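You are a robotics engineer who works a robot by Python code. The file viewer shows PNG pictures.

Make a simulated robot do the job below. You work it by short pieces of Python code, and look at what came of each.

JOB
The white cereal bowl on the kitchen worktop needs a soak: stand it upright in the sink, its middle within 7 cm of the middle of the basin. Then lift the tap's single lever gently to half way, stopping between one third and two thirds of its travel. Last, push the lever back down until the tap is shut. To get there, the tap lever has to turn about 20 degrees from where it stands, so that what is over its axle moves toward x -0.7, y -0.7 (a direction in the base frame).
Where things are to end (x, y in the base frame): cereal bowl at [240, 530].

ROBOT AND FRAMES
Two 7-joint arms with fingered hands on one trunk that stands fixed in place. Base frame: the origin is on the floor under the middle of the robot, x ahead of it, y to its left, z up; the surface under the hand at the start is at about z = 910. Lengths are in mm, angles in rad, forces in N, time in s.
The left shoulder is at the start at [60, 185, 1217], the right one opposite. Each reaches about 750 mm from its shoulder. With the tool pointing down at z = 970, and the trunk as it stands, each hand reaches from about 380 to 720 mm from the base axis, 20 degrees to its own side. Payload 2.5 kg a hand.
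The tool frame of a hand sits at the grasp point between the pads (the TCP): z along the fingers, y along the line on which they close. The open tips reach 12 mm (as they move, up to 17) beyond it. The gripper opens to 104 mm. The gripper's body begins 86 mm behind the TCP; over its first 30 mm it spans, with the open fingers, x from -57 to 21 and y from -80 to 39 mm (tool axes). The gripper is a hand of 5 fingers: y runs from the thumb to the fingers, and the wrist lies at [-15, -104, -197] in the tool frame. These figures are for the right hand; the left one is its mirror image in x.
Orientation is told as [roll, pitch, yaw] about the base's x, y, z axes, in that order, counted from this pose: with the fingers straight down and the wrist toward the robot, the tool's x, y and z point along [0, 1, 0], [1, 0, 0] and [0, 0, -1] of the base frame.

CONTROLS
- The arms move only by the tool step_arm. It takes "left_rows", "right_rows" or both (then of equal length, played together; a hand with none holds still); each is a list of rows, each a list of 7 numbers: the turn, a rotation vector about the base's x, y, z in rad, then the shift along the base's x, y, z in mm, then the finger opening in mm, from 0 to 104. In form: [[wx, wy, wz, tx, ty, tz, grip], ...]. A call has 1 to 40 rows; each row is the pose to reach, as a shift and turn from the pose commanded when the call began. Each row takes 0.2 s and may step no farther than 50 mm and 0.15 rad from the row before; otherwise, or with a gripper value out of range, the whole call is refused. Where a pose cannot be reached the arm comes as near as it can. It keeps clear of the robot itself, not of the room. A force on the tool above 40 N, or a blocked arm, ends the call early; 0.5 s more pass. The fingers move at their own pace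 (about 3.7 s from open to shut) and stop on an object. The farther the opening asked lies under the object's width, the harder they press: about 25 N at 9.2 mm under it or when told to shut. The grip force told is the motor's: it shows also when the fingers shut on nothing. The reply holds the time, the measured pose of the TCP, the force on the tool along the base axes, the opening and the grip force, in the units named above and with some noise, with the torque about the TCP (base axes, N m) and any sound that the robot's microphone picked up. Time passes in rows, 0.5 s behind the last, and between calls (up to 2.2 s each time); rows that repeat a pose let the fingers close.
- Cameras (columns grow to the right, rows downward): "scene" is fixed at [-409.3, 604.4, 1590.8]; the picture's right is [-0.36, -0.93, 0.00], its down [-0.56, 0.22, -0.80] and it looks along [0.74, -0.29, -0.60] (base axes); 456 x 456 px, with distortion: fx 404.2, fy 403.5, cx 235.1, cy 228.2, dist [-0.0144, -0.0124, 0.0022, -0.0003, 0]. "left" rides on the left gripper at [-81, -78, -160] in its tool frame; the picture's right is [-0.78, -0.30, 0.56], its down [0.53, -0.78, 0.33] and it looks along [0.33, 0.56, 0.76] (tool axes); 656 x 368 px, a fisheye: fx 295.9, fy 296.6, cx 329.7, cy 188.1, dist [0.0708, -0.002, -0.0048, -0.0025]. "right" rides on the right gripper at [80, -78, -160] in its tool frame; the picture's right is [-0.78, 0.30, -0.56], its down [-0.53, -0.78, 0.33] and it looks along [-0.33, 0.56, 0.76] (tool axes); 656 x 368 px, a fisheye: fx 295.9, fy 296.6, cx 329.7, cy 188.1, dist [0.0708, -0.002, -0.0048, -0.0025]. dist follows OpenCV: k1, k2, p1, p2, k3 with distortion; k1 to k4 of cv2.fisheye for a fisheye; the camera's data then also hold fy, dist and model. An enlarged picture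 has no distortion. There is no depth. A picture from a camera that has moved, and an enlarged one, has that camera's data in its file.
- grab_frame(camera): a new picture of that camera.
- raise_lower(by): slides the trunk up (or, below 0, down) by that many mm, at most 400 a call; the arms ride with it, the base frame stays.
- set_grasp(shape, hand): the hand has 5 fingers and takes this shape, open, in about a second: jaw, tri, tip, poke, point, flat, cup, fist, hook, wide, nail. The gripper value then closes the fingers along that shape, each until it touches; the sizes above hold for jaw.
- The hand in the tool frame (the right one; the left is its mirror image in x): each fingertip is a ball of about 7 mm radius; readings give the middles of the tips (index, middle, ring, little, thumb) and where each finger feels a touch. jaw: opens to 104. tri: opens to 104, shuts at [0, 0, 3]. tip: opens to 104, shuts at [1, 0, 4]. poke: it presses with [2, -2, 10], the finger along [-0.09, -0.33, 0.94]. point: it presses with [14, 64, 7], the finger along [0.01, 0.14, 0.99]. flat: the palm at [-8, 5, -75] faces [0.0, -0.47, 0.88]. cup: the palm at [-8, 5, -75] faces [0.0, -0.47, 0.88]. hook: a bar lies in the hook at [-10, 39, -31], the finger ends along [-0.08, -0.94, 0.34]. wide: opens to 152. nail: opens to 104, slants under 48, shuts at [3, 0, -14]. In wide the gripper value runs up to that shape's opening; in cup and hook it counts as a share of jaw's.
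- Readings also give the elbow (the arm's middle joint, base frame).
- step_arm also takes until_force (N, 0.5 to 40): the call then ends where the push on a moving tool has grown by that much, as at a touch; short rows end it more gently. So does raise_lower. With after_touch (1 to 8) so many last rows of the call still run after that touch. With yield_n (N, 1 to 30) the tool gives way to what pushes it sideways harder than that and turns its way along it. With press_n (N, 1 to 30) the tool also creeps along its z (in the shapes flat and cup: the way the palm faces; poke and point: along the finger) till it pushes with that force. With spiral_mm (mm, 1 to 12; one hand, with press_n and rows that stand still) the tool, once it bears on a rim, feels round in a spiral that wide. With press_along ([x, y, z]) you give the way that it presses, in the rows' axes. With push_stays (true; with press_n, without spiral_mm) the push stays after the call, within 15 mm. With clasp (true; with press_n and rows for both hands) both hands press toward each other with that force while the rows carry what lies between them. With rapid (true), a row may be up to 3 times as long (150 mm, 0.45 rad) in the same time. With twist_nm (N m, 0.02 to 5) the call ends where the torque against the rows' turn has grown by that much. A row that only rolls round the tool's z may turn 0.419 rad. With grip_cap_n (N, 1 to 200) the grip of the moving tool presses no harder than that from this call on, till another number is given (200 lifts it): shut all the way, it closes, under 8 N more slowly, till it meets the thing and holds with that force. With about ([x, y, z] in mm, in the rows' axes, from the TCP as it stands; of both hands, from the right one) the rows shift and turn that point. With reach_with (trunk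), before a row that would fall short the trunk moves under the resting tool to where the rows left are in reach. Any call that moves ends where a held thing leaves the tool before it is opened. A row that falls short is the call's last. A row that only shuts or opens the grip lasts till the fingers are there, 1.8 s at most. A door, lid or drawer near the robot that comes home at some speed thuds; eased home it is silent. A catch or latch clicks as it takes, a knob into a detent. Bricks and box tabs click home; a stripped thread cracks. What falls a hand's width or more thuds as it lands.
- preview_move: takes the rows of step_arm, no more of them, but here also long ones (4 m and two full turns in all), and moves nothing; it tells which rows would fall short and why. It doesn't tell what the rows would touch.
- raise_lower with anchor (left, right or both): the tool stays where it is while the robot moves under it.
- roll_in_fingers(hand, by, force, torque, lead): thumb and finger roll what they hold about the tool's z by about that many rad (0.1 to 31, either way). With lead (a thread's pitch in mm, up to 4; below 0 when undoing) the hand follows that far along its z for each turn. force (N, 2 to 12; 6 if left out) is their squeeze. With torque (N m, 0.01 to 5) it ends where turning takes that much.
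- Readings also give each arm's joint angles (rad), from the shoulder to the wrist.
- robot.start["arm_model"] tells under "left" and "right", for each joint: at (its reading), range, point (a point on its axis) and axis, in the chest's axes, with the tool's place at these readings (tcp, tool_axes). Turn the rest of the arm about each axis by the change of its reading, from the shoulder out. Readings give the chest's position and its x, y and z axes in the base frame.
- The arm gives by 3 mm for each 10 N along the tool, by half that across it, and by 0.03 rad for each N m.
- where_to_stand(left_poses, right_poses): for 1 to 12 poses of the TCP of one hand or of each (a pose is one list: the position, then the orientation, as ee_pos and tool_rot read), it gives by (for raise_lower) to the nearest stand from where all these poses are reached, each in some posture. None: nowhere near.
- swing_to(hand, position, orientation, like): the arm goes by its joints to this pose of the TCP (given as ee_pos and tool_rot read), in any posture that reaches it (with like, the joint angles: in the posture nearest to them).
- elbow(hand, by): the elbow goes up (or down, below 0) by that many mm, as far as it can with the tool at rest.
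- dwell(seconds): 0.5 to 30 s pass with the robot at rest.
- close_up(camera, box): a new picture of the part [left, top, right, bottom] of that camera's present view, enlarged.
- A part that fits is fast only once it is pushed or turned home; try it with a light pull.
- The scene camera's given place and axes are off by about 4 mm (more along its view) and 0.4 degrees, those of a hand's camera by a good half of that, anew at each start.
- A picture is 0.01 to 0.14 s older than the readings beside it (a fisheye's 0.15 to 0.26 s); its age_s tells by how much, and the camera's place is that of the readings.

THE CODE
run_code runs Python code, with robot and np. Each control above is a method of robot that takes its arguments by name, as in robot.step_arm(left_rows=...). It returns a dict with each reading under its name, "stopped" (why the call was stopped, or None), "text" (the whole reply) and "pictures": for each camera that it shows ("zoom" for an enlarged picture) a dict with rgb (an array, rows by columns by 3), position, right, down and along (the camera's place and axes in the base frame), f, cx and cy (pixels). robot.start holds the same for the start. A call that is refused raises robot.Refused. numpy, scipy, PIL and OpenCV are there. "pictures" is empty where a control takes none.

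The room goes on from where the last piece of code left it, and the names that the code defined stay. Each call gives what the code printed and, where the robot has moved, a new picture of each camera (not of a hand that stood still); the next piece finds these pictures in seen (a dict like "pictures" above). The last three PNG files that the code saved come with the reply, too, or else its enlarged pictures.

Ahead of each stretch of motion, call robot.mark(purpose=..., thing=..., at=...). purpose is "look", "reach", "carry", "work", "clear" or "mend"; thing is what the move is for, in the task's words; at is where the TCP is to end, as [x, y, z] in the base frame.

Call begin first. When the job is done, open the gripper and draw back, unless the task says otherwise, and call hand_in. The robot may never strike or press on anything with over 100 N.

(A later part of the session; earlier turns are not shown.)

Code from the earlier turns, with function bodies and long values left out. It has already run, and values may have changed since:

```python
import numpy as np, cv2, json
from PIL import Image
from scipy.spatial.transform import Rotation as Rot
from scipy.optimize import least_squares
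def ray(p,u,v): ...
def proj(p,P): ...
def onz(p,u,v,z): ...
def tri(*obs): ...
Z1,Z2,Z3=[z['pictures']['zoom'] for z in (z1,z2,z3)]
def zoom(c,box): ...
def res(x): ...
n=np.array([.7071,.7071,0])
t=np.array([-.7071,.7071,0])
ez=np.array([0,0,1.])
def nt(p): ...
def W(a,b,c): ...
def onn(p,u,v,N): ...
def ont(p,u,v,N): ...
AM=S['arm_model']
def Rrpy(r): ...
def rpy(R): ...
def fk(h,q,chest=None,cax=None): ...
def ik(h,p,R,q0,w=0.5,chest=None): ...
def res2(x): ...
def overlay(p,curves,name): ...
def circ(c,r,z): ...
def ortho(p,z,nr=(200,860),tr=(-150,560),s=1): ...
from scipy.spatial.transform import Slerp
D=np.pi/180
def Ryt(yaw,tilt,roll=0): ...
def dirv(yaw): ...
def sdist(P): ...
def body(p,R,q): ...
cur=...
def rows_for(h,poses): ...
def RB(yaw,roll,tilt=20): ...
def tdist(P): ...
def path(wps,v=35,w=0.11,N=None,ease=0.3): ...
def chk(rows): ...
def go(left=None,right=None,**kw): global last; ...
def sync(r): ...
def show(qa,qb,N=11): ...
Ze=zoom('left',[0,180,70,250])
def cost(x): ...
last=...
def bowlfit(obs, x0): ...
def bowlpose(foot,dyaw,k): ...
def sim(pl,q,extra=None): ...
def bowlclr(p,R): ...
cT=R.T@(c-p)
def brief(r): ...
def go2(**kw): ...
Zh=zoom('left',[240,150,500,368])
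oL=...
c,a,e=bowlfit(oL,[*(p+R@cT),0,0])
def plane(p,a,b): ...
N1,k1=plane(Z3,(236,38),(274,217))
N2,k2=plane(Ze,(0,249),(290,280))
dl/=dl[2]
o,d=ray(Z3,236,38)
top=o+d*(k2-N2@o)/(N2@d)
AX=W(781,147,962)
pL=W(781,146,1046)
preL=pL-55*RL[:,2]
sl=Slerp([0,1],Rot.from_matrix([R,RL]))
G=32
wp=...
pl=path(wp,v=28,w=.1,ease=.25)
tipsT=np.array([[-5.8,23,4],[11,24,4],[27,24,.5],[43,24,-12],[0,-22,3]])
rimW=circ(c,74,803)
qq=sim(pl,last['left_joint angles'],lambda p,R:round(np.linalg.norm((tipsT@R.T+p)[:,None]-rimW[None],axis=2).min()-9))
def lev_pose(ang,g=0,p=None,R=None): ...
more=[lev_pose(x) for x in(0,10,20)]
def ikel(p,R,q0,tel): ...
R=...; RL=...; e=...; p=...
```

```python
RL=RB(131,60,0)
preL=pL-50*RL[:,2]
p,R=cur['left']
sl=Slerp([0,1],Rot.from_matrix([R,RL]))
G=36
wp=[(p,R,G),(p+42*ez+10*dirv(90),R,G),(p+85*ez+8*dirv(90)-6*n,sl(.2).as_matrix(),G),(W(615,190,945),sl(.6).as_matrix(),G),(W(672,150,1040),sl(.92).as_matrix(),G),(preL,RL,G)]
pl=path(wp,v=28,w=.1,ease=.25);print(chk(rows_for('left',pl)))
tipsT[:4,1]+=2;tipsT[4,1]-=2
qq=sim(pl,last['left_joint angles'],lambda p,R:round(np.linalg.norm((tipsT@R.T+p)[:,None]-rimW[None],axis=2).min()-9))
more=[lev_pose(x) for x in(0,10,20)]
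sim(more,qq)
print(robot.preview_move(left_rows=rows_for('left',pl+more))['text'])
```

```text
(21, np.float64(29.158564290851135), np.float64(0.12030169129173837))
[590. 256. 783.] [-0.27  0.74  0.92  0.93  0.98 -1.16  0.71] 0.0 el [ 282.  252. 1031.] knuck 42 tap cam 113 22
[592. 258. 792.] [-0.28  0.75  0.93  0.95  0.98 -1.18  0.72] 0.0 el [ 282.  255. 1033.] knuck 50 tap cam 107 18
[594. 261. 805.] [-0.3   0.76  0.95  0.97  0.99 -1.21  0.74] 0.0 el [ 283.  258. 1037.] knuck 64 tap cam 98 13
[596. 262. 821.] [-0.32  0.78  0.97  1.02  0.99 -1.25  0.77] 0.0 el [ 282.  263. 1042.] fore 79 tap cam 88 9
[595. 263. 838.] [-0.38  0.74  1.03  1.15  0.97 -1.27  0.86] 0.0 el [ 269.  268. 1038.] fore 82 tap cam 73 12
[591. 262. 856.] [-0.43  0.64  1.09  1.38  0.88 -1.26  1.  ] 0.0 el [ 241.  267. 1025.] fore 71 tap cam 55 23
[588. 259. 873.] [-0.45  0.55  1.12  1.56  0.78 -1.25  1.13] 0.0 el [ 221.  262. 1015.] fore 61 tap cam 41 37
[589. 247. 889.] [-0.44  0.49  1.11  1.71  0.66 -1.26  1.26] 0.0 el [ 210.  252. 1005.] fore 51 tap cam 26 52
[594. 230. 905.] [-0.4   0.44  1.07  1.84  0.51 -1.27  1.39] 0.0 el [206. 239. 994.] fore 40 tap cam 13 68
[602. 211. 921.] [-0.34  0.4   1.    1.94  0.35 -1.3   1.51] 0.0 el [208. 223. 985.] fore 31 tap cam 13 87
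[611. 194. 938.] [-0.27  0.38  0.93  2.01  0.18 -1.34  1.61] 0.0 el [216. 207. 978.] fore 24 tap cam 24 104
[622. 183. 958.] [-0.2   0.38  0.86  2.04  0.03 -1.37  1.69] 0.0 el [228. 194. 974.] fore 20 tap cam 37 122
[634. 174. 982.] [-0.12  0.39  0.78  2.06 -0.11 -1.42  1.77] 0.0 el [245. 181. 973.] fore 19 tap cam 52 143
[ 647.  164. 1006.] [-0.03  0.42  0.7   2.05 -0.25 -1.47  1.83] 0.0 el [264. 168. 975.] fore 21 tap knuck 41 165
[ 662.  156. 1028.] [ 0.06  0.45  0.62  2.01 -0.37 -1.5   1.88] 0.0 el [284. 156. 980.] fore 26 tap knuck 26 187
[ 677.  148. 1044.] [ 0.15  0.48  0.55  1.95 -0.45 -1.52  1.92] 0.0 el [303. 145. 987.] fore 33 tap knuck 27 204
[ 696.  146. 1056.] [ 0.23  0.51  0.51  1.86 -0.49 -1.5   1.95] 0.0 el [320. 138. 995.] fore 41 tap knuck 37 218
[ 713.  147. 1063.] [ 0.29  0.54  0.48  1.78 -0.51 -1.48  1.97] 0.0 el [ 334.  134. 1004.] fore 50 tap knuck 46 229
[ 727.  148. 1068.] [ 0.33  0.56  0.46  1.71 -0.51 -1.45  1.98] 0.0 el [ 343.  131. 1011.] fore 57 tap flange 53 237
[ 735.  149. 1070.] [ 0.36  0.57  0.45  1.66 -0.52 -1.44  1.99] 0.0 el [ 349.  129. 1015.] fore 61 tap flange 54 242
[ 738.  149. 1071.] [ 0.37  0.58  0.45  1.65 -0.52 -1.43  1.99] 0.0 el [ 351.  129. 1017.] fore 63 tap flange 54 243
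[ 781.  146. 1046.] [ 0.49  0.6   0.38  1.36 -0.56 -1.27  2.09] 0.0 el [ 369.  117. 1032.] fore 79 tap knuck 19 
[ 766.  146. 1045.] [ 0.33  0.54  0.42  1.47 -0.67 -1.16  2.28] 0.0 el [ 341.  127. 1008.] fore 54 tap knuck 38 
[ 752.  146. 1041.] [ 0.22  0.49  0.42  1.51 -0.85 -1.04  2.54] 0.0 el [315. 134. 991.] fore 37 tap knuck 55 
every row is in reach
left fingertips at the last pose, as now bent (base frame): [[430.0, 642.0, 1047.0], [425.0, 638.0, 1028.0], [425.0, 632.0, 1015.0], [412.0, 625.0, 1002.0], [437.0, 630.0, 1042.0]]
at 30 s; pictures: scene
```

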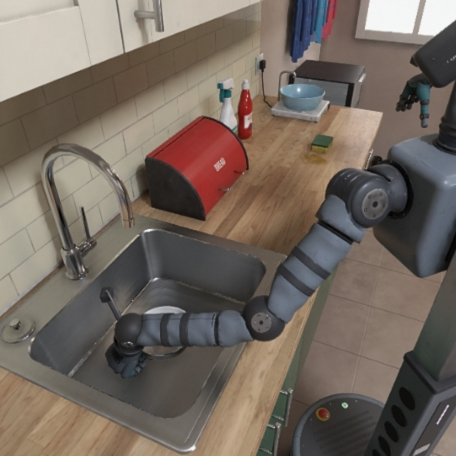

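```python
wp=[(p,R,G),(p+42*ez+10*dirv(90),R,G),(W(592,255,856),sl(.12).as_matrix(),G),(W(603,190,872),sl(.3).as_matrix(),G),(W(632,135,925),sl(.52).as_matrix(),G),(W(685,126,1025),sl(.85).as_matrix(),G),(preL,RL,G)]
pl=path(wp,v=28,w=.1,ease=.25);print(chk(rows_for('left',pl)))
qq=sim(pl,last['left_joint angles'],lambda p,R:round(np.linalg.norm((tipsT@R.T+p)[:,None]-rimW[None],axis=2).min()-9))
print(robot.preview_move(left_rows=rows_for('left',pl+more))['text'])
```

```text
(20, np.float64(31.502250342432923), np.float64(0.1018731608531325))
[590. 256. 784.] [-0.27  0.74  0.92  0.93  0.98 -1.16  0.71] 0.0 el [ 282.  252. 1031.] knuck 42 tap cam 113 22
[592. 259. 792.] [-0.28  0.75  0.93  0.94  0.98 -1.18  0.72] 0.0 el [ 283.  255. 1034.] knuck 51 tap cam 107 17
[595. 261. 806.] [-0.3   0.77  0.95  0.97  0.99 -1.21  0.74] 0.0 el [ 283.  259. 1038.] knuck 64 tap cam 98 13
[596. 262. 824.] [-0.33  0.78  0.98  1.03  0.99 -1.26  0.78] 0.0 el [ 281.  264. 1042.] fore 80 tap cam 86 9
[594. 258. 849.] [-0.4   0.7   1.05  1.27  0.93 -1.28  0.93] 0.0 el [ 257.  268. 1033.] fore 79 tap cam 60 16
[591. 246. 861.] [-0.42  0.6   1.07  1.47  0.82 -1.27  1.08] 0.0 el [ 235.  262. 1019.] fore 65 tap cam 38 24
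[596. 215. 866.] [-0.38  0.53  1.    1.63  0.67 -1.26  1.25] 0.0 el [ 226.  247. 1004.] fore 50 tap cam 13 34
[604. 187. 873.] [-0.33  0.47  0.93  1.75  0.51 -1.26  1.39] 0.0 el [224. 230. 992.] fore 38 tap cam 7 44
[614. 165. 888.] [-0.26  0.44  0.86  1.83  0.36 -1.29  1.51] 0.0 el [228. 214. 984.] fore 30 tap cam 16 54
[624. 146. 908.] [-0.19  0.42  0.79  1.9   0.21 -1.34  1.62] 0.0 el [237. 198. 978.] fore 24 tap cam 36 72
[634. 133. 930.] [-0.13  0.42  0.72  1.94  0.07 -1.39  1.7 ] 0.0 el [248. 185. 975.] fore 21 tap cam 56 92
[646. 127. 954.] [-0.06  0.42  0.66  1.96 -0.06 -1.43  1.78] 0.0 el [261. 173. 975.] fore 21 tap flange 71 115
[659. 124. 980.] [ 0.02  0.44  0.61  1.96 -0.18 -1.47  1.84] 0.0 el [277. 163. 978.] fore 24 tap flange 66 142
[ 673.  125. 1006.] [ 0.1   0.47  0.55  1.93 -0.29 -1.5   1.89] 0.0 el [294. 153. 984.] fore 30 tap knuck 61 168
[ 687.  126. 1028.] [ 0.17  0.5   0.5   1.89 -0.37 -1.52  1.93] 0.0 el [311. 145. 991.] fore 37 tap knuck 54 191
[ 703.  131. 1045.] [ 0.24  0.53  0.47  1.82 -0.43 -1.51  1.96] 0.0 el [325. 140. 999.] fore 45 tap knuck 54 210
[ 718.  138. 1057.] [ 0.29  0.56  0.45  1.75 -0.46 -1.49  1.99] 0.0 el [ 337.  137. 1007.] fore 53 tap knuck 55 225
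[ 729.  144. 1065.] [ 0.33  0.58  0.44  1.7  -0.48 -1.46  2.  ] 0.0 el [ 345.  136. 1014.] fore 60 tap flange 55 235
[ 736.  148. 1070.] [ 0.35  0.6   0.43  1.66 -0.49 -1.45  2.01] 0.0 el [ 350.  135. 1018.] fore 64 tap flange 54 241
[ 738.  149. 1071.] [ 0.36  0.6   0.43  1.65 -0.5  -1.45  2.02] 0.0 el [ 352.  135. 1019.] fore 65 tap flange 54 243
every row is in reach
left fingertips at the last pose, as now bent (base frame): [[430.0, 642.0, 1047.0], [425.0, 638.0, 1028.0], [425.0, 632.0, 1015.0], [412.0, 625.0, 1002.0], [437.0, 630.0, 1042.0]]
at 30 s; pictures: scene
```

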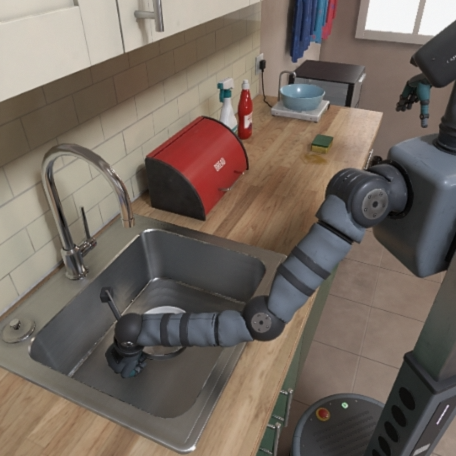

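```python
def body(p,R,q):
    _,_,J=fk('left',q)
    w=p+R@np.array([15,-104,-197.]);e=J[3]
    return dict(wrist=([w],34),flange=([p+R@np.array([15,-52,-128.])],38),cam=([p+R@np.array([-85,-84,-168.])],24),
      brk=([p+R@x for x in np.linspace([-85,-84,-168.],[15,-70,-155.],6)],18),
      fore=([w+(e-w)*s for s in np.linspace(0,1,12)],40),knuck=([p+R@np.array([x,35,-60.]) for x in(-10,15,45)],15))
wp=[(p,R,G),(p+42*ez+10*dirv(90),R,G),(W(598,252,854),sl(.02).as_matrix(),G),(W(612,185,868),sl(.1).as_matrix(),G),(W(638,125,920),sl(.33).as_matrix(),G),(W(688,120,1025),sl(.75).as_matrix(),G),(preL,RL,G)]
pl=path(wp,v=26,w=.1,ease=.25);print(chk(rows_for('left',pl)))
qq=sim(pl,last['left_joint angles'],lambda p,R:(round(np.linalg.norm((tipsT@R.T+p)[:,None]-rimW[None],axis=2).min()-9),nt(p+R@[-85,-84,-168.]).round(),nt(p+R@[15,-104,-197.]).round()))
print(robot.preview_move(left_rows=rows_for('left',pl+more))['text'])
```

```text
(23, np.float64(28.737433734385903), np.float64(0.09931650078238687))
[590. 256. 783.] [-0.27  0.74  0.92  0.93  0.98 -1.15  0.71] 0.0 el [ 282.  252. 1031.] knuck 41 tap cam 113 (22, array([611., 287., 986.]), array([517., 337., 978.]))
[592. 258. 789.] [-0.28  0.75  0.93  0.94  0.98 -1.17  0.71] 0.0 el [ 283.  254. 1033.] knuck 48 tap cam 109 (18, array([613., 289., 992.]), array([519., 339., 984.]))
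[594. 260. 800.] [-0.29  0.76  0.94  0.96  0.99 -1.19  0.73] 0.0 el [ 284.  257. 1037.] knuck 59 tap cam 102 (16, array([ 615.,  292., 1003.]), array([522., 341., 995.]))
[596. 262. 815.] [-0.31  0.77  0.96  1.    0.99 -1.23  0.76] 0.0 el [ 283.  261. 1040.] knuck 73 tap cam 92 (11, array([ 617.,  293., 1017.]), array([ 524.,  343., 1010.]))
[597. 261. 835.] [-0.35  0.78  1.    1.08  0.99 -1.28  0.81] 0.0 el [ 279.  266. 1043.] fore 85 tap cam 77 (10, array([ 617.,  292., 1038.]), array([ 523.,  341., 1030.]))
[598. 251. 855.] [-0.37  0.76  1.02  1.2   0.97 -1.33  0.9 ] 0.0 el [ 273.  269. 1042.] fore 88 tap cam 56 (19, array([ 615.,  281., 1058.]), array([ 521.,  329., 1049.]))
[602. 230. 860.] [-0.37  0.73  0.99  1.31  0.92 -1.33  1.01] 0.0 el [ 268.  265. 1035.] fore 81 tap cam 36 (23, array([ 615.,  259., 1064.]), array([ 520.,  306., 1054.]))
[607. 202. 864.] [-0.34  0.7   0.93  1.42  0.85 -1.33  1.13] 0.0 el [ 266.  257. 1027.] fore 73 tap cam 16 (31, array([ 615.,  229., 1068.]), array([ 520.,  274., 1057.]))
[614. 179. 871.] [-0.3   0.67  0.88  1.51  0.77 -1.33  1.24] 0.0 el [ 266.  250. 1021.] fore 67 tap cam 7 (36, array([ 615.,  204., 1075.]), array([ 519.,  245., 1061.]))
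[622. 158. 884.] [-0.27  0.65  0.83  1.61  0.67 -1.34  1.38] 0.0 el [ 267.  242. 1014.] fore 60 tap cam 6 (47, array([ 613.,  178., 1089.]), array([ 515.,  215., 1071.]))
[630. 138. 901.] [-0.23  0.63  0.78  1.71  0.55 -1.37  1.51] 0.0 el [ 269.  232. 1009.] fore 55 tap cam 21 (64, array([ 608.,  153., 1105.]), array([ 509.,  184., 1083.]))
[638. 125. 919.] [-0.19  0.62  0.73  1.79  0.43 -1.41  1.63] 0.0 el [ 274.  224. 1006.] fore 52 tap brk 38 (83, array([ 604.,  133., 1122.]), array([ 504.,  158., 1095.]))
[646. 119. 938.] [-0.15  0.62  0.68  1.84  0.32 -1.44  1.72] 0.0 el [ 280.  217. 1005.] fore 51 tap brk 50 (102, array([ 600.,  119., 1139.]), array([ 501.,  139., 1107.]))
[655. 116. 960.] [-0.1   0.63  0.64  1.88  0.22 -1.48  1.8 ] 0.0 el [ 289.  211. 1005.] fore 51 tap flange 50 (124, array([ 598.,  107., 1158.]), array([ 499.,  121., 1120.]))
[665. 116. 982.] [-0.04  0.65  0.59  1.9   0.12 -1.52  1.88] 0.0 el [ 300.  204. 1008.] fore 54 tap flange 49 (147, array([ 596.,   97., 1175.]), array([ 500.,  105., 1132.]))
[ 676.  117. 1004.] [ 0.01  0.67  0.53  1.9   0.01 -1.55  1.94] 0.0 el [ 311.  198. 1012.] fore 58 tap flange 50 (169, array([ 596.,   87., 1192.]), array([ 503.,   90., 1142.]))
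[ 687.  120. 1023.] [ 0.07  0.69  0.47  1.88 -0.09 -1.58  2.  ] 0.0 el [ 322.  191. 1016.] fore 62 tap flange 53 (189, array([ 598.,   79., 1205.]), array([ 508.,   77., 1150.]))
[ 699.  124. 1039.] [ 0.13  0.71  0.42  1.84 -0.17 -1.58  2.06] 0.0 el [ 333.  185. 1021.] fore 67 tap flange 56 (206, array([ 603.,   73., 1214.]), array([ 516.,   67., 1154.]))
[ 712.  132. 1051.] [ 0.18  0.73  0.38  1.78 -0.24 -1.57  2.1 ] 0.0 el [ 342.  181. 1027.] fore 73 tap flange 55 (219, array([ 611.,   71., 1221.]), array([ 527.,   62., 1156.]))
[ 723.  139. 1060.] [ 0.22  0.74  0.35  1.73 -0.29 -1.55  2.13] 0.0 el [ 349.  177. 1031.] fore 77 tap flange 54 (230, array([ 618.,   71., 1225.]), array([ 538.,   59., 1156.]))
[ 731.  144. 1066.] [ 0.25  0.75  0.33  1.69 -0.33 -1.53  2.16] 0.0 el [ 354.  174. 1035.] fore 81 tap flange 54 (237, array([ 624.,   72., 1227.]), array([ 546.,   58., 1157.]))
[ 736.  148. 1070.] [ 0.27  0.76  0.31  1.66 -0.35 -1.52  2.17] 0.0 el [ 357.  173. 1037.] fore 83 tap flange 54 (242, array([ 628.,   72., 1228.]), array([ 551.,   58., 1157.]))
[ 738.  149. 1071.] [ 0.28  0.76  0.31  1.65 -0.36 -1.52  2.18] 0.0 el [ 358.  172. 1038.] fore 84 tap flange 54 (243, array([ 629.,   72., 1229.]), array([ 553.,   58., 1157.]))
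every row is in reach
left fingertips at the last pose, as now bent (base frame): [[430.0, 642.0, 1047.0], [425.0, 638.0, 1028.0], [425.0, 632.0, 1015.0], [412.0, 625.0, 1002.0], [437.0, 630.0, 1042.0]]
at 30 s; pictures: scene
```

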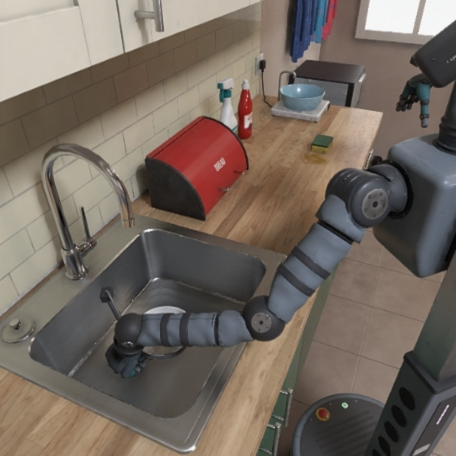

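```python
wp=[(p,R,G),(p+42*ez+12*dirv(90),R,G),(W(622,250,846),sl(.03).as_matrix(),G),(W(655,195,848),sl(.2).as_matrix(),G),(W(660,130,875),sl(.45).as_matrix(),G),(W(672,118,965),sl(.7).as_matrix(),G),(W(700,130,1045),sl(.9).as_matrix(),G),(preL,RL,G)]
pl=path(wp,v=27,w=.1,ease=.25);print(chk(rows_for('left',pl)))
handT=np.vstack([tipsT,[[-6,35,-20],[11,35,-20],[27,35,-22],[43,33,-30]]])
qq=sim(pl,last['left_joint angles'],lambda p,R:(round(np.linalg.norm((handT@R.T+p)[:,None]-rimW[None],axis=2).min()-9),round(sdist(handT@R.T+p).min()-8),nt(p+R@[-85,-84,-168.]).round()))
print(robot.preview_move(left_rows=rows_for('left',pl+more))['text'])
```

```text
(23, np.float64(29.670951754623253), np.float64(0.09904649568000093))
[590. 256. 783.] [-0.27  0.74  0.92  0.93  0.98 -1.16  0.71] 0.0 el [ 281.  252. 1031.] knuck 42 tap cam 113 (22, 17, array([611., 287., 986.]))
[591. 257. 791.] [-0.28  0.74  0.93  0.95  0.98 -1.17  0.72] 0.0 el [ 281.  254. 1033.] knuck 49 tap cam 108 (19, 25, array([612., 289., 993.]))
[593. 260. 802.] [-0.3   0.76  0.95  0.97  0.99 -1.2   0.74] 0.0 el [ 282.  258. 1036.] knuck 61 tap cam 100 (13, 37, array([ 614.,  291., 1005.]))
[596. 263. 817.] [-0.31  0.78  0.97  1.    0.99 -1.24  0.76] 0.0 el [ 283.  262. 1041.] knuck 75 tap cam 91 (11, 51, array([ 617.,  294., 1020.]))
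[604. 262. 833.] [-0.32  0.8   0.98  1.02  0.99 -1.27  0.79] 0.0 el [ 287.  264. 1046.] knuck 81 tap cam 81 (14, 68, array([ 624.,  293., 1036.]))
[623. 249. 846.] [-0.27  0.83  0.93  1.05  0.96 -1.26  0.87] 0.0 el [ 297.  260. 1048.] knuck 64 tap cam 67 (20, 73, array([ 638.,  279., 1050.]))
[638. 228. 847.] [-0.23  0.79  0.88  1.13  0.88 -1.22  0.99] 0.0 el [ 296.  252. 1040.] knuck 53 tap cam 54 (19, 59, array([ 644.,  255., 1051.]))
[651. 204. 848.] [-0.2   0.73  0.83  1.25  0.75 -1.17  1.16] 0.0 el [ 290.  240. 1026.] knuck 46 tap cam 42 (16, 48, array([ 643.,  225., 1052.]))
[658. 181. 850.] [-0.17  0.66  0.78  1.37  0.6  -1.15  1.32] 0.0 el [ 283.  228. 1013.] knuck 45 tap cam 36 (17, 43, array([ 637.,  196., 1055.]))
[658. 154. 858.] [-0.15  0.57  0.73  1.52  0.41 -1.17  1.49] 0.0 el [272. 212. 997.] fore 43 tap cam 39 (23, 43, array([ 623.,  161., 1061.]))
[658. 134. 870.] [-0.11  0.5   0.68  1.64  0.23 -1.19  1.62] 0.0 el [265. 195. 986.] fore 32 tap cam 52 (35, 44, array([ 611.,  132., 1070.]))
[663. 127. 885.] [-0.08  0.47  0.65  1.7   0.1  -1.22  1.71] 0.0 el [264. 184. 980.] fore 26 tap cam 60 (52, 40, array([ 604.,  117., 1082.]))
[667. 123. 910.] [-0.05  0.45  0.63  1.76 -0.01 -1.28  1.78] 0.0 el [267. 175. 978.] fore 24 tap cam 67 (76, 37, array([ 598.,  105., 1104.]))
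[669. 121. 940.] [-0.    0.45  0.6   1.83 -0.11 -1.35  1.83] 0.0 el [274. 167. 978.] fore 24 tap cam 78 (105, 41, array([ 592.,   93., 1129.]))
[672. 118. 967.] [ 0.04  0.45  0.57  1.87 -0.2  -1.42  1.87] 0.0 el [283. 159. 980.] fore 26 tap flange 73 (131, 57, array([ 587.,   82., 1151.]))
[678. 118. 993.] [ 0.1   0.47  0.53  1.89 -0.28 -1.47  1.9 ] 0.0 el [294. 153. 984.] fore 30 tap flange 69 (157, 73, array([ 586.,   74., 1173.]))
[ 686.  123. 1019.] [ 0.16  0.5   0.51  1.88 -0.34 -1.51  1.92] 0.0 el [308. 148. 990.] fore 36 tap knuck 60 (183, 89, array([ 589.,   70., 1193.]))
[ 697.  129. 1040.] [ 0.21  0.53  0.48  1.85 -0.39 -1.52  1.94] 0.0 el [321. 144. 998.] fore 44 tap knuck 53 (205, 103, array([ 596.,   68., 1209.]))
[ 708.  134. 1053.] [ 0.26  0.56  0.46  1.8  -0.43 -1.51  1.97] 0.0 el [ 332.  141. 1004.] fore 50 tap knuck 51 (219, 112, array([ 604.,   67., 1218.]))
[ 720.  140. 1062.] [ 0.3   0.58  0.44  1.74 -0.46 -1.49  1.99] 0.0 el [ 340.  139. 1010.] fore 56 tap knuck 54 (230, 115, array([ 613.,   69., 1224.]))
[ 730.  145. 1067.] [ 0.33  0.6   0.43  1.69 -0.48 -1.47  2.01] 0.0 el [ 347.  138. 1015.] fore 61 tap flange 55 (237, 118, array([ 622.,   71., 1227.]))
[ 736.  148. 1070.] [ 0.35  0.61  0.42  1.66 -0.49 -1.45  2.02] 0.0 el [ 351.  137. 1019.] fore 65 tap flange 54 (242, 119, array([ 627.,   72., 1228.]))
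[ 738.  149. 1071.] [ 0.35  0.61  0.42  1.65 -0.49 -1.45  2.02] 0.0 el [ 352.  137. 1020.] fore 66 tap flange 54 (243, 119, array([ 629.,   72., 1229.]))
every row is in reach
left fingertips at the last pose, as now bent (base frame): [[430.0, 642.0, 1047.0], [425.0, 638.0, 1028.0], [425.0, 632.0, 1015.0], [412.0, 625.0, 1002.0], [437.0, 630.0, 1042.0]]
at 30 s; pictures: scene
```

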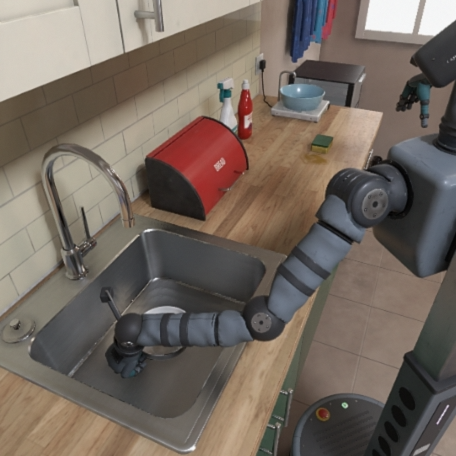

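```python
robot.mark(purpose='clear',thing='white cereal bowl',at=p.tolist())
r=go2(left=[(p,R,G)])
Zh=zoom('left',[240,150,500,368])
```

```text
time_s: 31.2
left_ee_pos: [236.5, 596.3, 779.9]
left_tool_rot: [-0.51, 0.593, 1.581]
left_contact_force: [-1.1, 0.7, 0.2]
left_mean force: [0.02, 0.15, -0.81]
left_ft_torque: [0.0, 0.04, 0.01]
left_grip_width: 35.5
left_gripper_force: 0.2
left_shape: jaw
left_fingertips: [[-5.5, 24.9, 4.2], [10.2, 25.6, 4.5], [26.9, 24.6, 0.0], [42.8, 27.4, -11.8], [0.0, -26.7, 2.9]]
left_joint angles: [-0.288, 0.716, 0.929, 0.963, 0.976, -1.147, 0.716]
left_elbow: [17.1, 373.3, 1026.4]
left joints allow a turn about the tool's z of: [0.698, -0.698]
at 31 s; pictures: scene, left, 060_zoom.png
```

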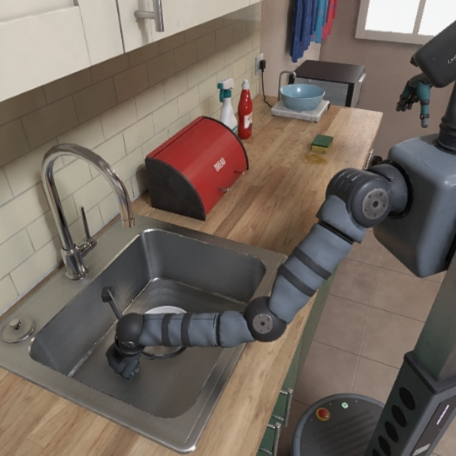

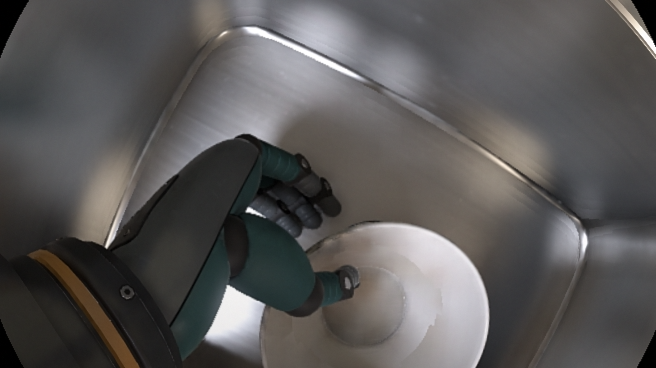

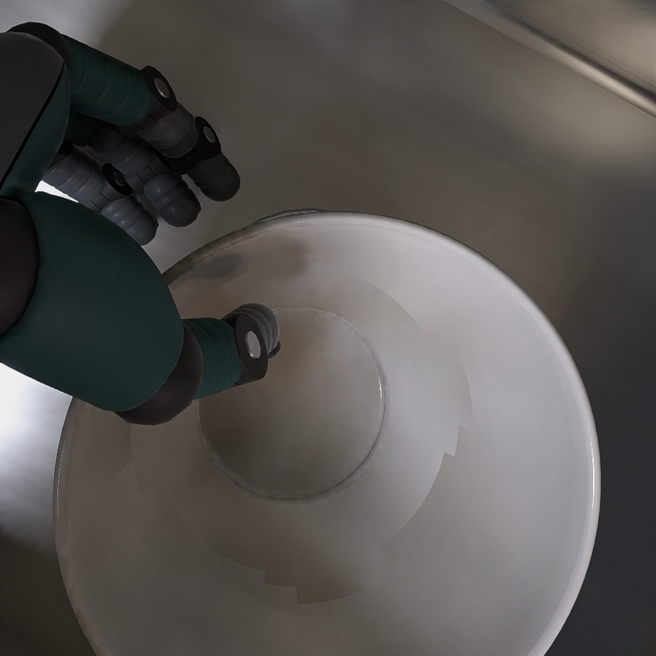

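```python
robot.mark(purpose='reach',thing='tap lever',at=pL.tolist())
r=go2(left=pl)
Zj=zoom('left',[230,90,450,310]);Zk=zoom('scene',[40,170,140,270])
```

```text
time_s: 36.2
left_ee_pos: [416.1, 628.2, 1071.5]
left_tool_rot: [-1.046, -0.006, 2.289]
left_contact_force: [0.0, 0.1, -0.3]
left_ft_torque: [0.02, 0.01, -0.01]
left_grip_width: 35.7
left_gripper_force: 0.1
left_shape: jaw
left_fingertips: [[-5.5, 24.9, 4.2], [10.2, 25.6, 4.5], [26.9, 24.6, 0.0], [42.8, 27.4, -11.8], [0.0, -26.7, 2.9]]
left_joint angles: [0.325, 0.642, 0.4, 1.665, -0.466, -1.473, 2.056]
left_elbow: [145.4, 353.2, 1024.5]
left joints allow a turn about the tool's z of: [6.283, -5.061]
at 36 s; pictures: scene, left, 063_zoom.png, 064_zoom.png
```

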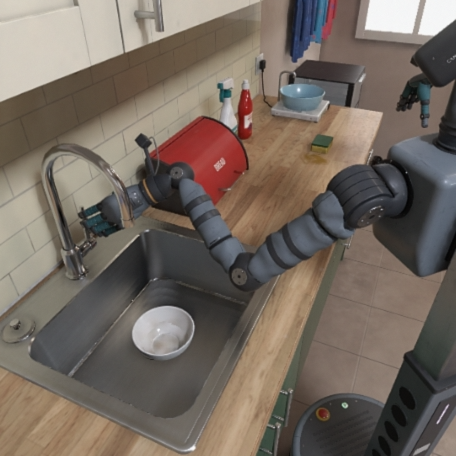

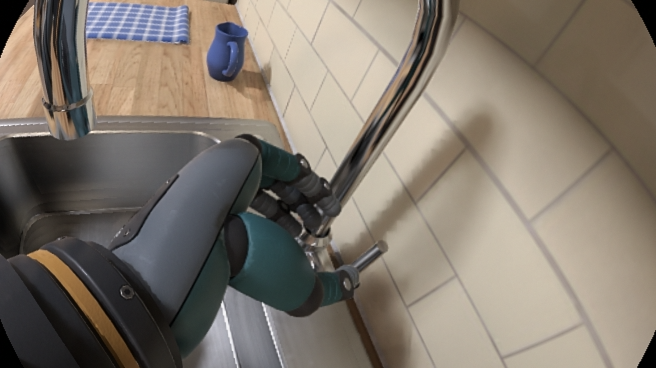

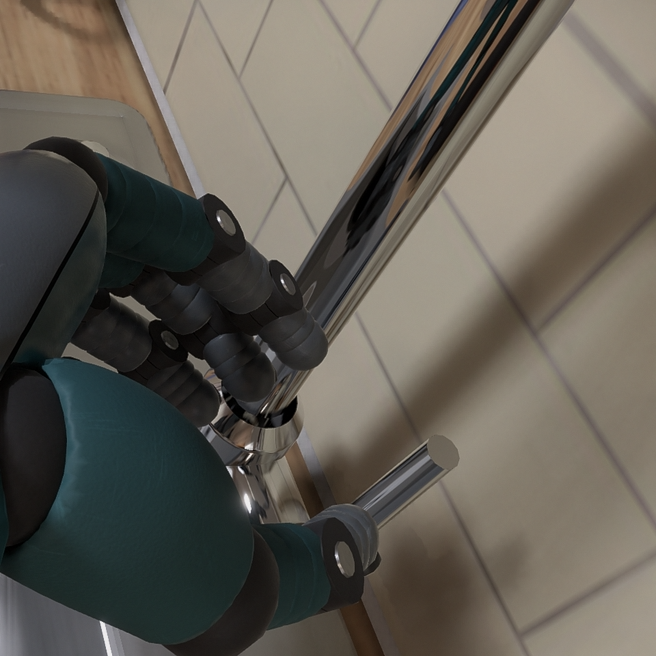

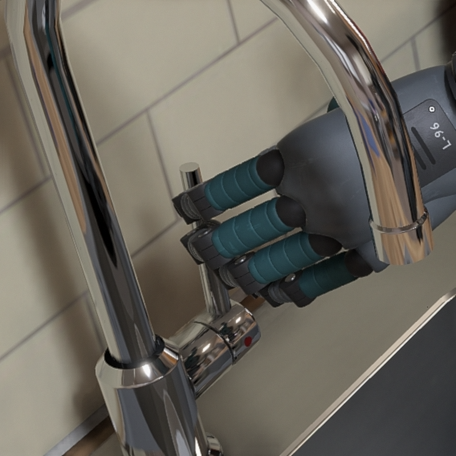

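```python
p,R=np.array(last['left_ee_pos']),Rrpy(last['left_tool_rot'])
X,e=tri((Zj,443,452),(Zk,190,167));print(nt(X),e,R.T@(X-p))
X2,e=tri((Zj,443,452),(Z3,236,38));print(nt(X2),e)
o,d=ray(Zj,443,452);print('with Ze plane',nt(o+d*(k2-N2@o)/(N2@d)))
print('dia',38/Zj['f']*((X-o)@Zj['along']))
tips=np.array(last['left_fingertips'])@R.T+p
print(proj(Zj,tips),proj(Zk,tips))
N3,k3=plane(Zj,(443,452),(368,513))
dl=np.cross(N1,N3);dl/=dl[2];print(nt(dl))
print('neck',nt(tri((Zj,260,405),(Z3,166,272),(Ze,62,365))[0]))
overlay(Zj,[(tips,(0,255,0)),([X-ez*i for i in range(0,100,5)],(255,0,0))],'a.png')
overlay(Zk,[(tips,(0,255,0)),([X-ez*i for i in range(0,100,5)],(255,0,0))],'b.png')
Zl=zoom('scene',[120,290,210,380])
overlay(Zl,[(circ((244,533),75.3,804),(255,0,0))],'c.png')
```

```text
[ 779.87  143.61 1065.48] [0.28563924728086615, 0.2856392472809217] [-15.74  -3.61  39.16]
[ 780.05  143.68 1065.36] [0.33547273525080296, 0.3354727352507765]
with Ze plane [ 780.24  143.83 1064.67]
dia 10.073706482878995
[[309.24 346.43]
 [262.32 375.1 ]
 [205.29 405.43]
 [129.18 415.7 ]
 [358.06 547.35]] [[197.85 199.59]
 [214.42 227.13]
 [239.65 252.66]
 [266.63 278.42]
 [278.42 157.76]]
[-0.   -0.07  1.  ]
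neck [780.8  208.89 990.98]
at 36 s; pictures: a.png, b.png, c.png
```

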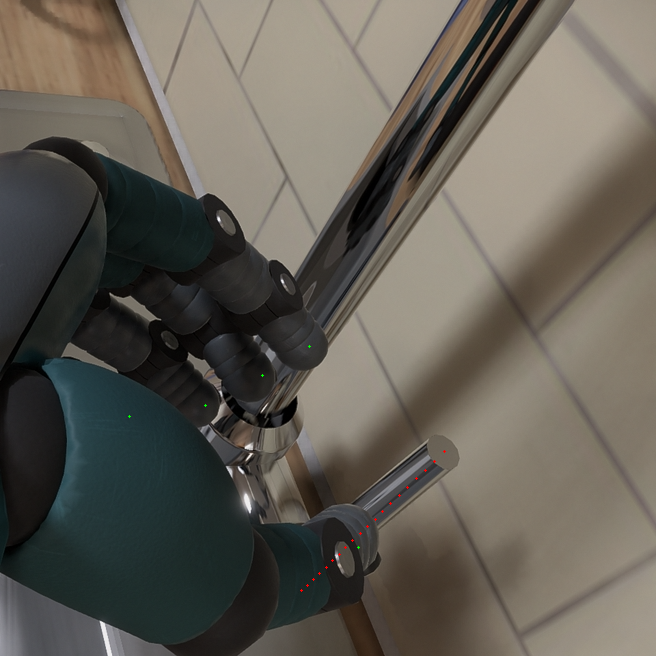

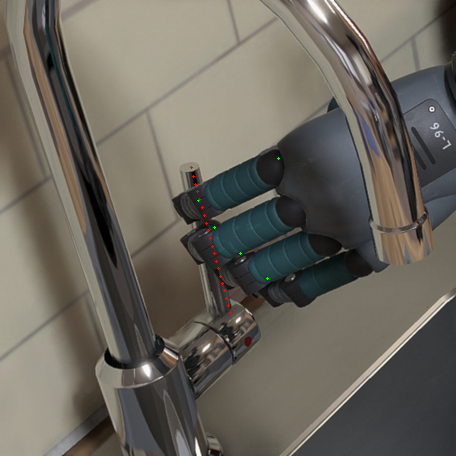

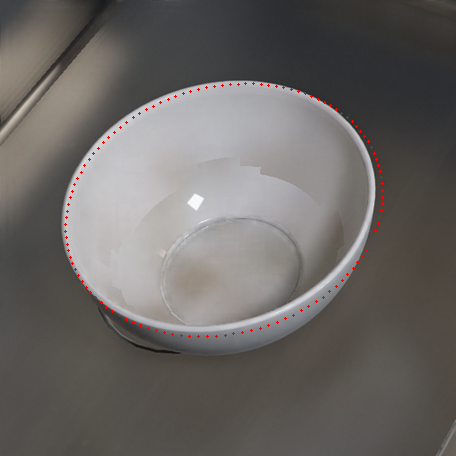

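```python
top0=X.copy()
pL=W(780.3,145,1046);AX=W(780.7,150,962)
robot.mark(purpose='reach',thing='tap lever',at=pL.tolist())
pl=path([(*cur['left'],G),(pL,RL,28)],v=15)
r=go2(left=pl)
if not r['stopped'] and np.linalg.norm(r['left_contact_force'])<3:
    r=go2(left=[(pL,RL,0)]*2,grip_cap_n=15)
Zj=zoom('left',[270,170,400,300]);Zk=zoom('scene',[40,170,140,270])
```

```text
time_s: 37.6
left_ee_pos: [449.7, 654.0, 1047.6]
left_tool_rot: [-1.05, -0.007, 2.287]
left_contact_force: [-0.8, 0.5, -0.6]
left_ft_torque: [0.02, -0.01, 0.0]
left_grip_width: 28.5
left_gripper_force: 0.0
left_shape: jaw
left_fingertips: [[-6.1, 21.0, 3.8], [11.2, 20.7, 3.0], [27.2, 21.8, 0.6], [41.7, 23.8, -12.4], [0.4, -22.2, 2.9]]
left_joint angles: [0.449, 0.649, 0.328, 1.389, -0.51, -1.311, 2.143]
left_elbow: [169.3, 353.4, 1034.9]
left joints allow a turn about the tool's z of: [2.269, -3.84] 

time_s: 39.5
left_ee_pos: [450.5, 654.9, 1046.4]
left_tool_rot: [-1.044, -0.009, 2.287]
left_contact_force: [0.3, 1.4, -0.5]
left_mean force: [0.21, 0.58, 0.09]
left_ft_torque: [-0.01, 0.07, -0.03]
left_grip_width: 2.9
left_gripper_force: 15.2
left_shape: jaw
left_fingertips: [[-6.9, 3.1, 3.7], [11.0, 7.4, 4.5], [26.8, 3.6, 0.7], [43.4, 3.9, -12.3], [-0.4, -13.3, 2.8]]
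left_touch: [[-5.9, 0.9, -1.7], [11.1, 3.4, 4.3], [23.3, 3.2, 7.7], -, [0.1, -8.0, 1.2]]
left_joint angles: [0.449, 0.649, 0.326, 1.388, -0.51, -1.312, 2.14]
left_elbow: [169.3, 353.4, 1034.9]
left joints allow a turn about the tool's z of: [2.269, -3.84]
at 39 s; pictures: scene, left, 069_zoom.png, 070_zoom.png
```

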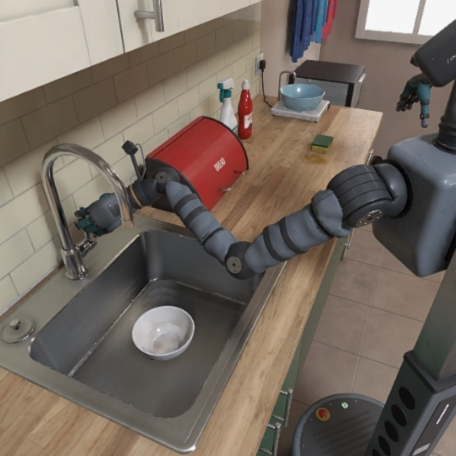

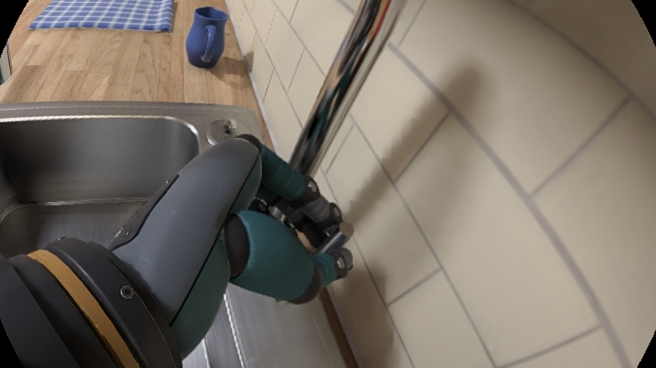

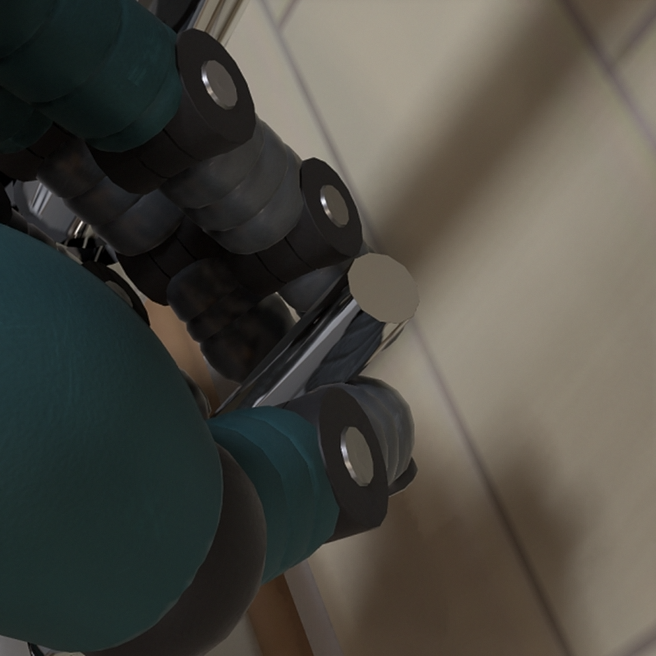

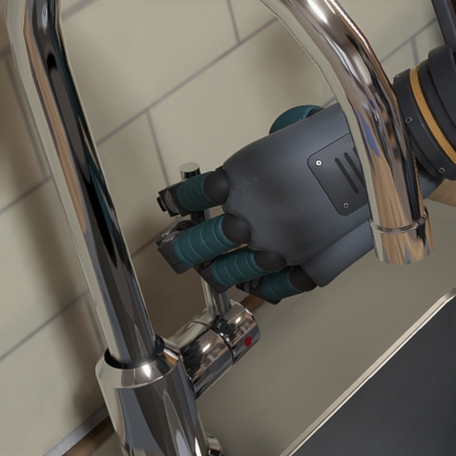

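```python
Zj0,Zk0=Zj,Zk
angs=20.5*(1-np.cos(np.linspace(0,np.pi,13)[1:]))/2
robot.mark(purpose='work',thing='tap lever',at=lev_pose(20.5)[0].tolist())
r=go2(left=[lev_pose(x) for x in angs],until_force=15)
Zj=zoom('left',[270,170,400,300]);Zk=zoom('scene',[40,170,140,270]);Zl=zoom('scene',[60,190,240,370])
```

```text
time_s: 42.2
left_ee_pos: [428.7, 634.2, 1042.5]
left_tool_rot: [-1.402, -0.03, 2.294]
left_contact_force: [1.1, 1.9, 0.7]
left_ft_torque: [0.03, 0.09, 0.04]
left_grip_width: 2.7
left_gripper_force: 14.8
left_shape: jaw
left_fingertips: [[-6.9, 3.1, 3.7], [11.0, 7.4, 4.5], [27.7, 2.7, 0.2], [43.4, 3.9, -12.3], [-0.4, -13.3, 2.8]]
left_touch: [[-5.9, 1.2, -0.9], [11.1, 3.2, 3.9], [23.7, 3.3, 8.2], -, [-0.2, -8.8, 0.8]]
left_joint angles: [0.176, 0.546, 0.361, 1.527, -0.815, -1.103, 2.604]
left_elbow: [114.4, 332.1, 996.7]
left joints allow a turn about the tool's z of: [3.142, -3.84]
at 43 s; pictures: scene, left, 073_zoom.png, 074_zoom.png, 075_zoom.png
```

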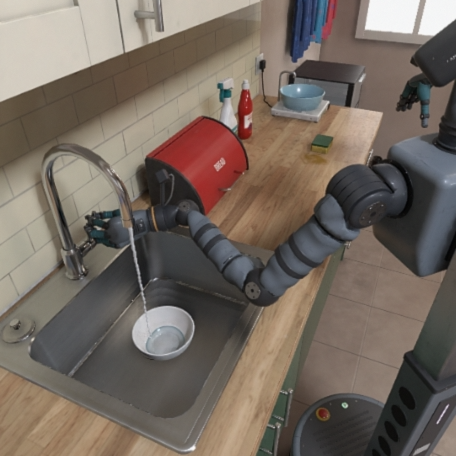

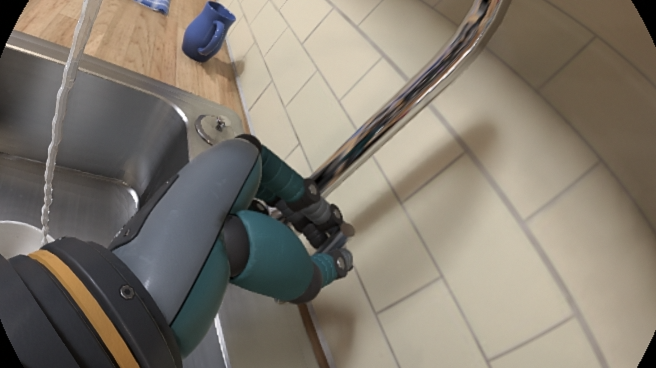

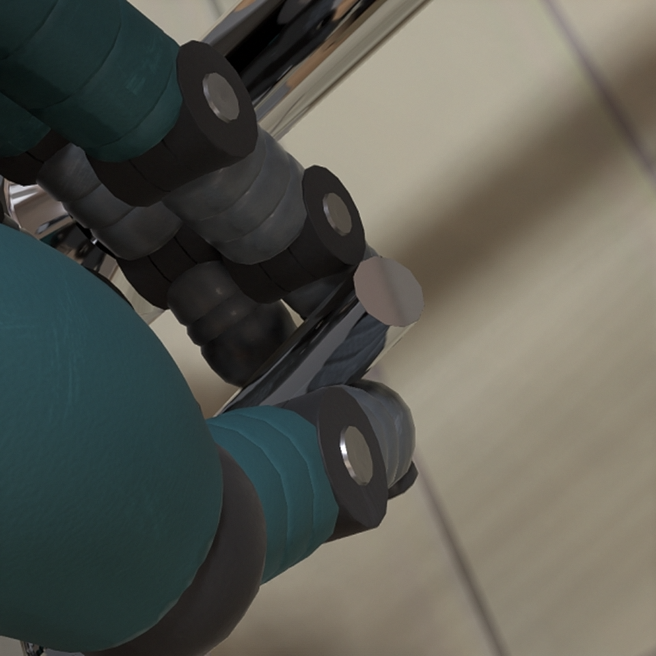

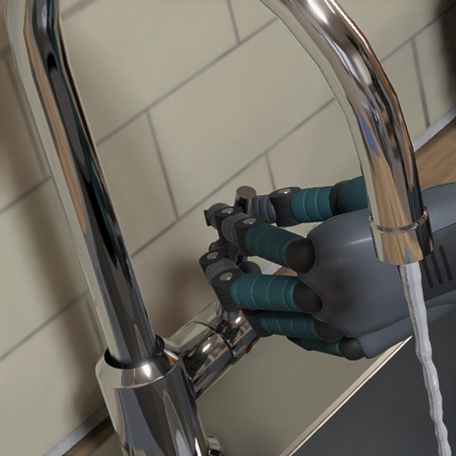

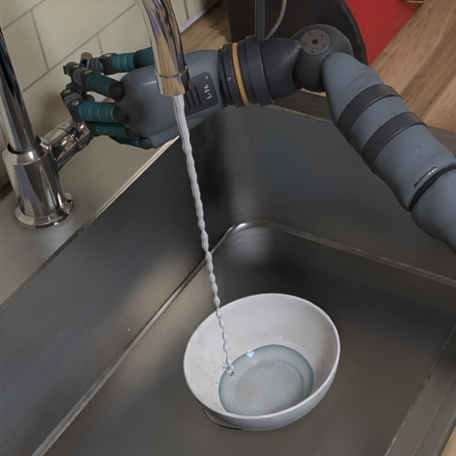

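```python
X,e=tri((Zj,389,291),(Zk,245,192));v=nt(X-AX);v0=nt(top0-AX)
print(nt(X),e,'angle',np.degrees(np.arctan2(-v[0],v[2])-np.arctan2(-v0[0],v0[2])))
robot.mark(purpose='work',thing='tap lever',at=cur['left'][0].tolist())
r=robot.dwell(seconds=2);print(brief(r))
Zl=zoom('scene',[60,190,240,370])
```

```text
[ 747.36  142.84 1058.68] [0.07863781718153842, 0.0786378171816671] angle 18.564595469290968
time_s: 45.4
left_ee_pos: [430.1, 633.1, 1042.4]
left_tool_rot: [-1.4, -0.029, 2.293]
left_contact_force: [1.2, 2.1, 3.2]
left_mean force: [0.91, 1.66, 2.71]
left_ft_torque: [-0.03, 0.1, 0.06]
left_grip_width: 3.3
left_gripper_force: 15.1
left_shape: jaw
left_fingertips: [[-5.2, 4.6, 4.4], [11.0, 7.4, 4.5], [27.7, 2.7, 0.2], [43.4, 3.9, -12.3], [1.4, -12.9, 2.5]]
left_touch: [[-3.3, 2.5, -1.2], [12.1, 3.2, 3.9], [24.5, 2.9, 8.2], -, [0.4, -7.7, 1.2]]
left_joint angles: [0.176, 0.546, 0.361, 1.525, -0.815, -1.103, 2.602]
left_elbow: [114.4, 332.1, 996.7]
at 45 s; pictures: scene, 078_zoom.png
```

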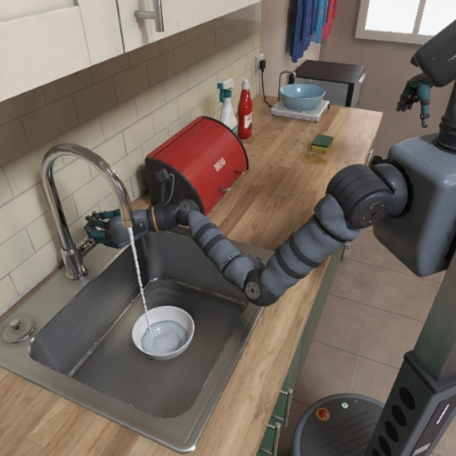

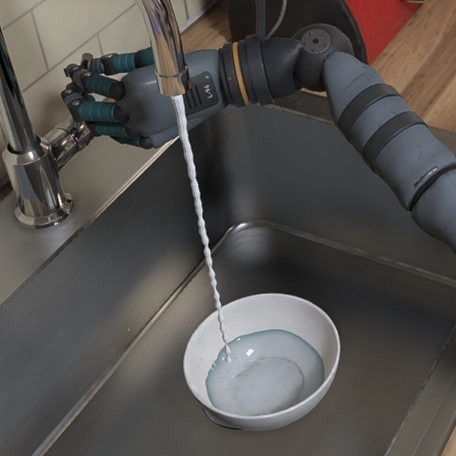

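```python
angs=20.5-23.5*(1-np.cos(np.linspace(0,np.pi,14)[1:]))/2
robot.mark(purpose='work',thing='tap lever',at=lev_pose(-3)[0].tolist())
r=go2(left=[lev_pose(x) for x in angs],until_force=11)
Zj=zoom('left',[270,170,400,300]);Zk=zoom('scene',[40,170,140,270]);Zl=zoom('scene',[60,190,240,370])
```

```text
time_s: 48.5
left_ee_pos: [451.1, 655.5, 1044.7]
left_tool_rot: [-0.984, -0.011, 2.292]
left_contact_force: [-4.5, -3.4, -0.2]
left_ft_torque: [0.02, 0.31, -0.02]
left_grip_width: 1.3
left_gripper_force: 14.5
left_shape: jaw
left_fingertips: [[-5.8, 0.7, 4.4], [11.0, 7.2, 3.2], [28.1, 4.7, 0.9], [42.9, 1.8, -11.4], [1.0, -10.1, 1.7]]
left_touch: [[-4.8, 1.6, -11.9], [11.9, 2.5, 0.7], [27.1, 2.2, 4.4], -, [2.4, -7.6, -6.4]]
left_joint angles: [0.501, 0.674, 0.295, 1.335, -0.478, -1.349, 2.098]
left_elbow: [175.0, 358.5, 1046.5]
left joints allow a turn about the tool's z of: [6.283, -2.443]
at 49 s; pictures: scene, left, 081_zoom.png, 082_zoom.png, 083_zoom.png
```

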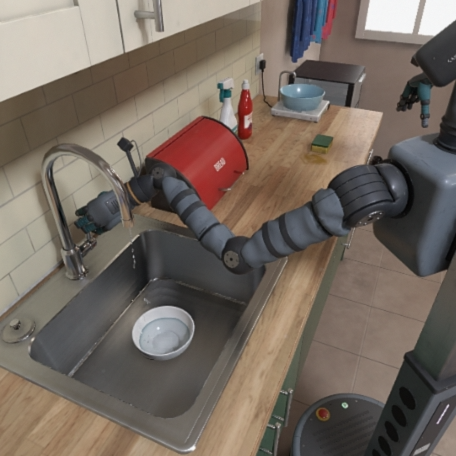

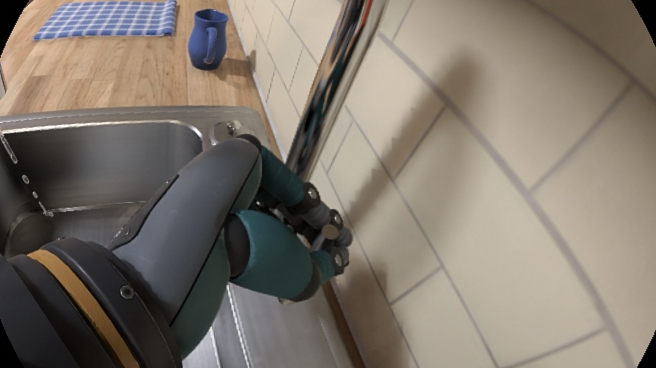

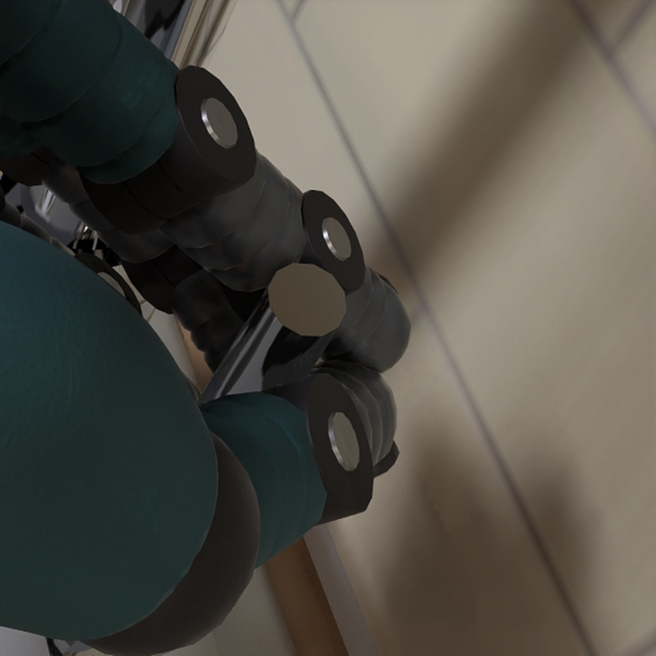

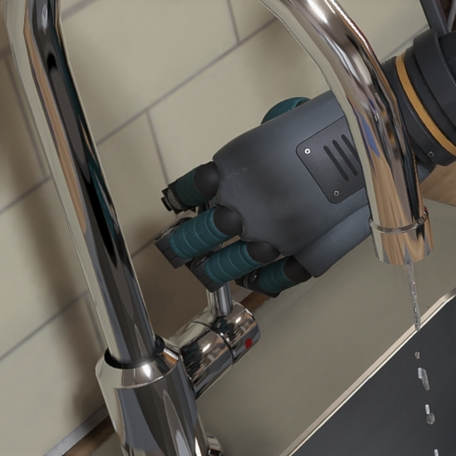

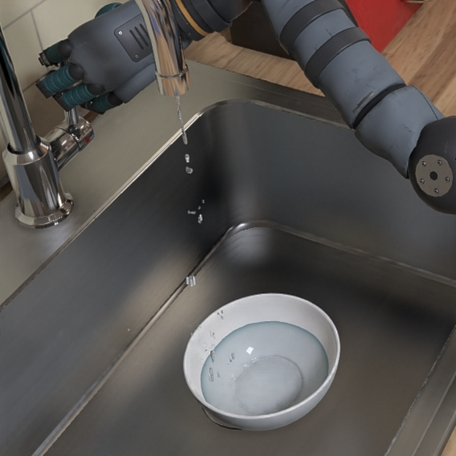

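```python
def lev_angle(Z,u,v):
    o,d=ray(Z,u,v);A=np.arange(-5,30,.05)
    T=np.array([AX+Rot.from_rotvec(-t*x*D).apply(top0-AX) for x in A])
    e=np.linalg.norm(np.cross(T-o,d),axis=1);i=e.argmin();return A[i],e[i],nt(T[i])
print(lev_angle(Zj,308,299),lev_angle(Zj0,383,288))
print(nt(np.array(last['left_ee_pos'])),nt(cur['left'][0]))
Zm=zoom('scene',[40,200,120,280])
Image.fromarray(np.hstack([Z3['rgb'],Zm['rgb']])).save('a.png')
```

```text
(np.float64(4.499999999999966), np.float64(0.6202594956283807), array([ 771.75,  143.61, 1065.1 ])) (np.float64(-0.3500000000000165), np.float64(2.890494769812109), array([ 780.5 ,  143.61, 1065.48]))
[ 782.48  144.53 1044.7 ] [ 784.68  145.   1045.91]
at 52 s; pictures: a.png
```

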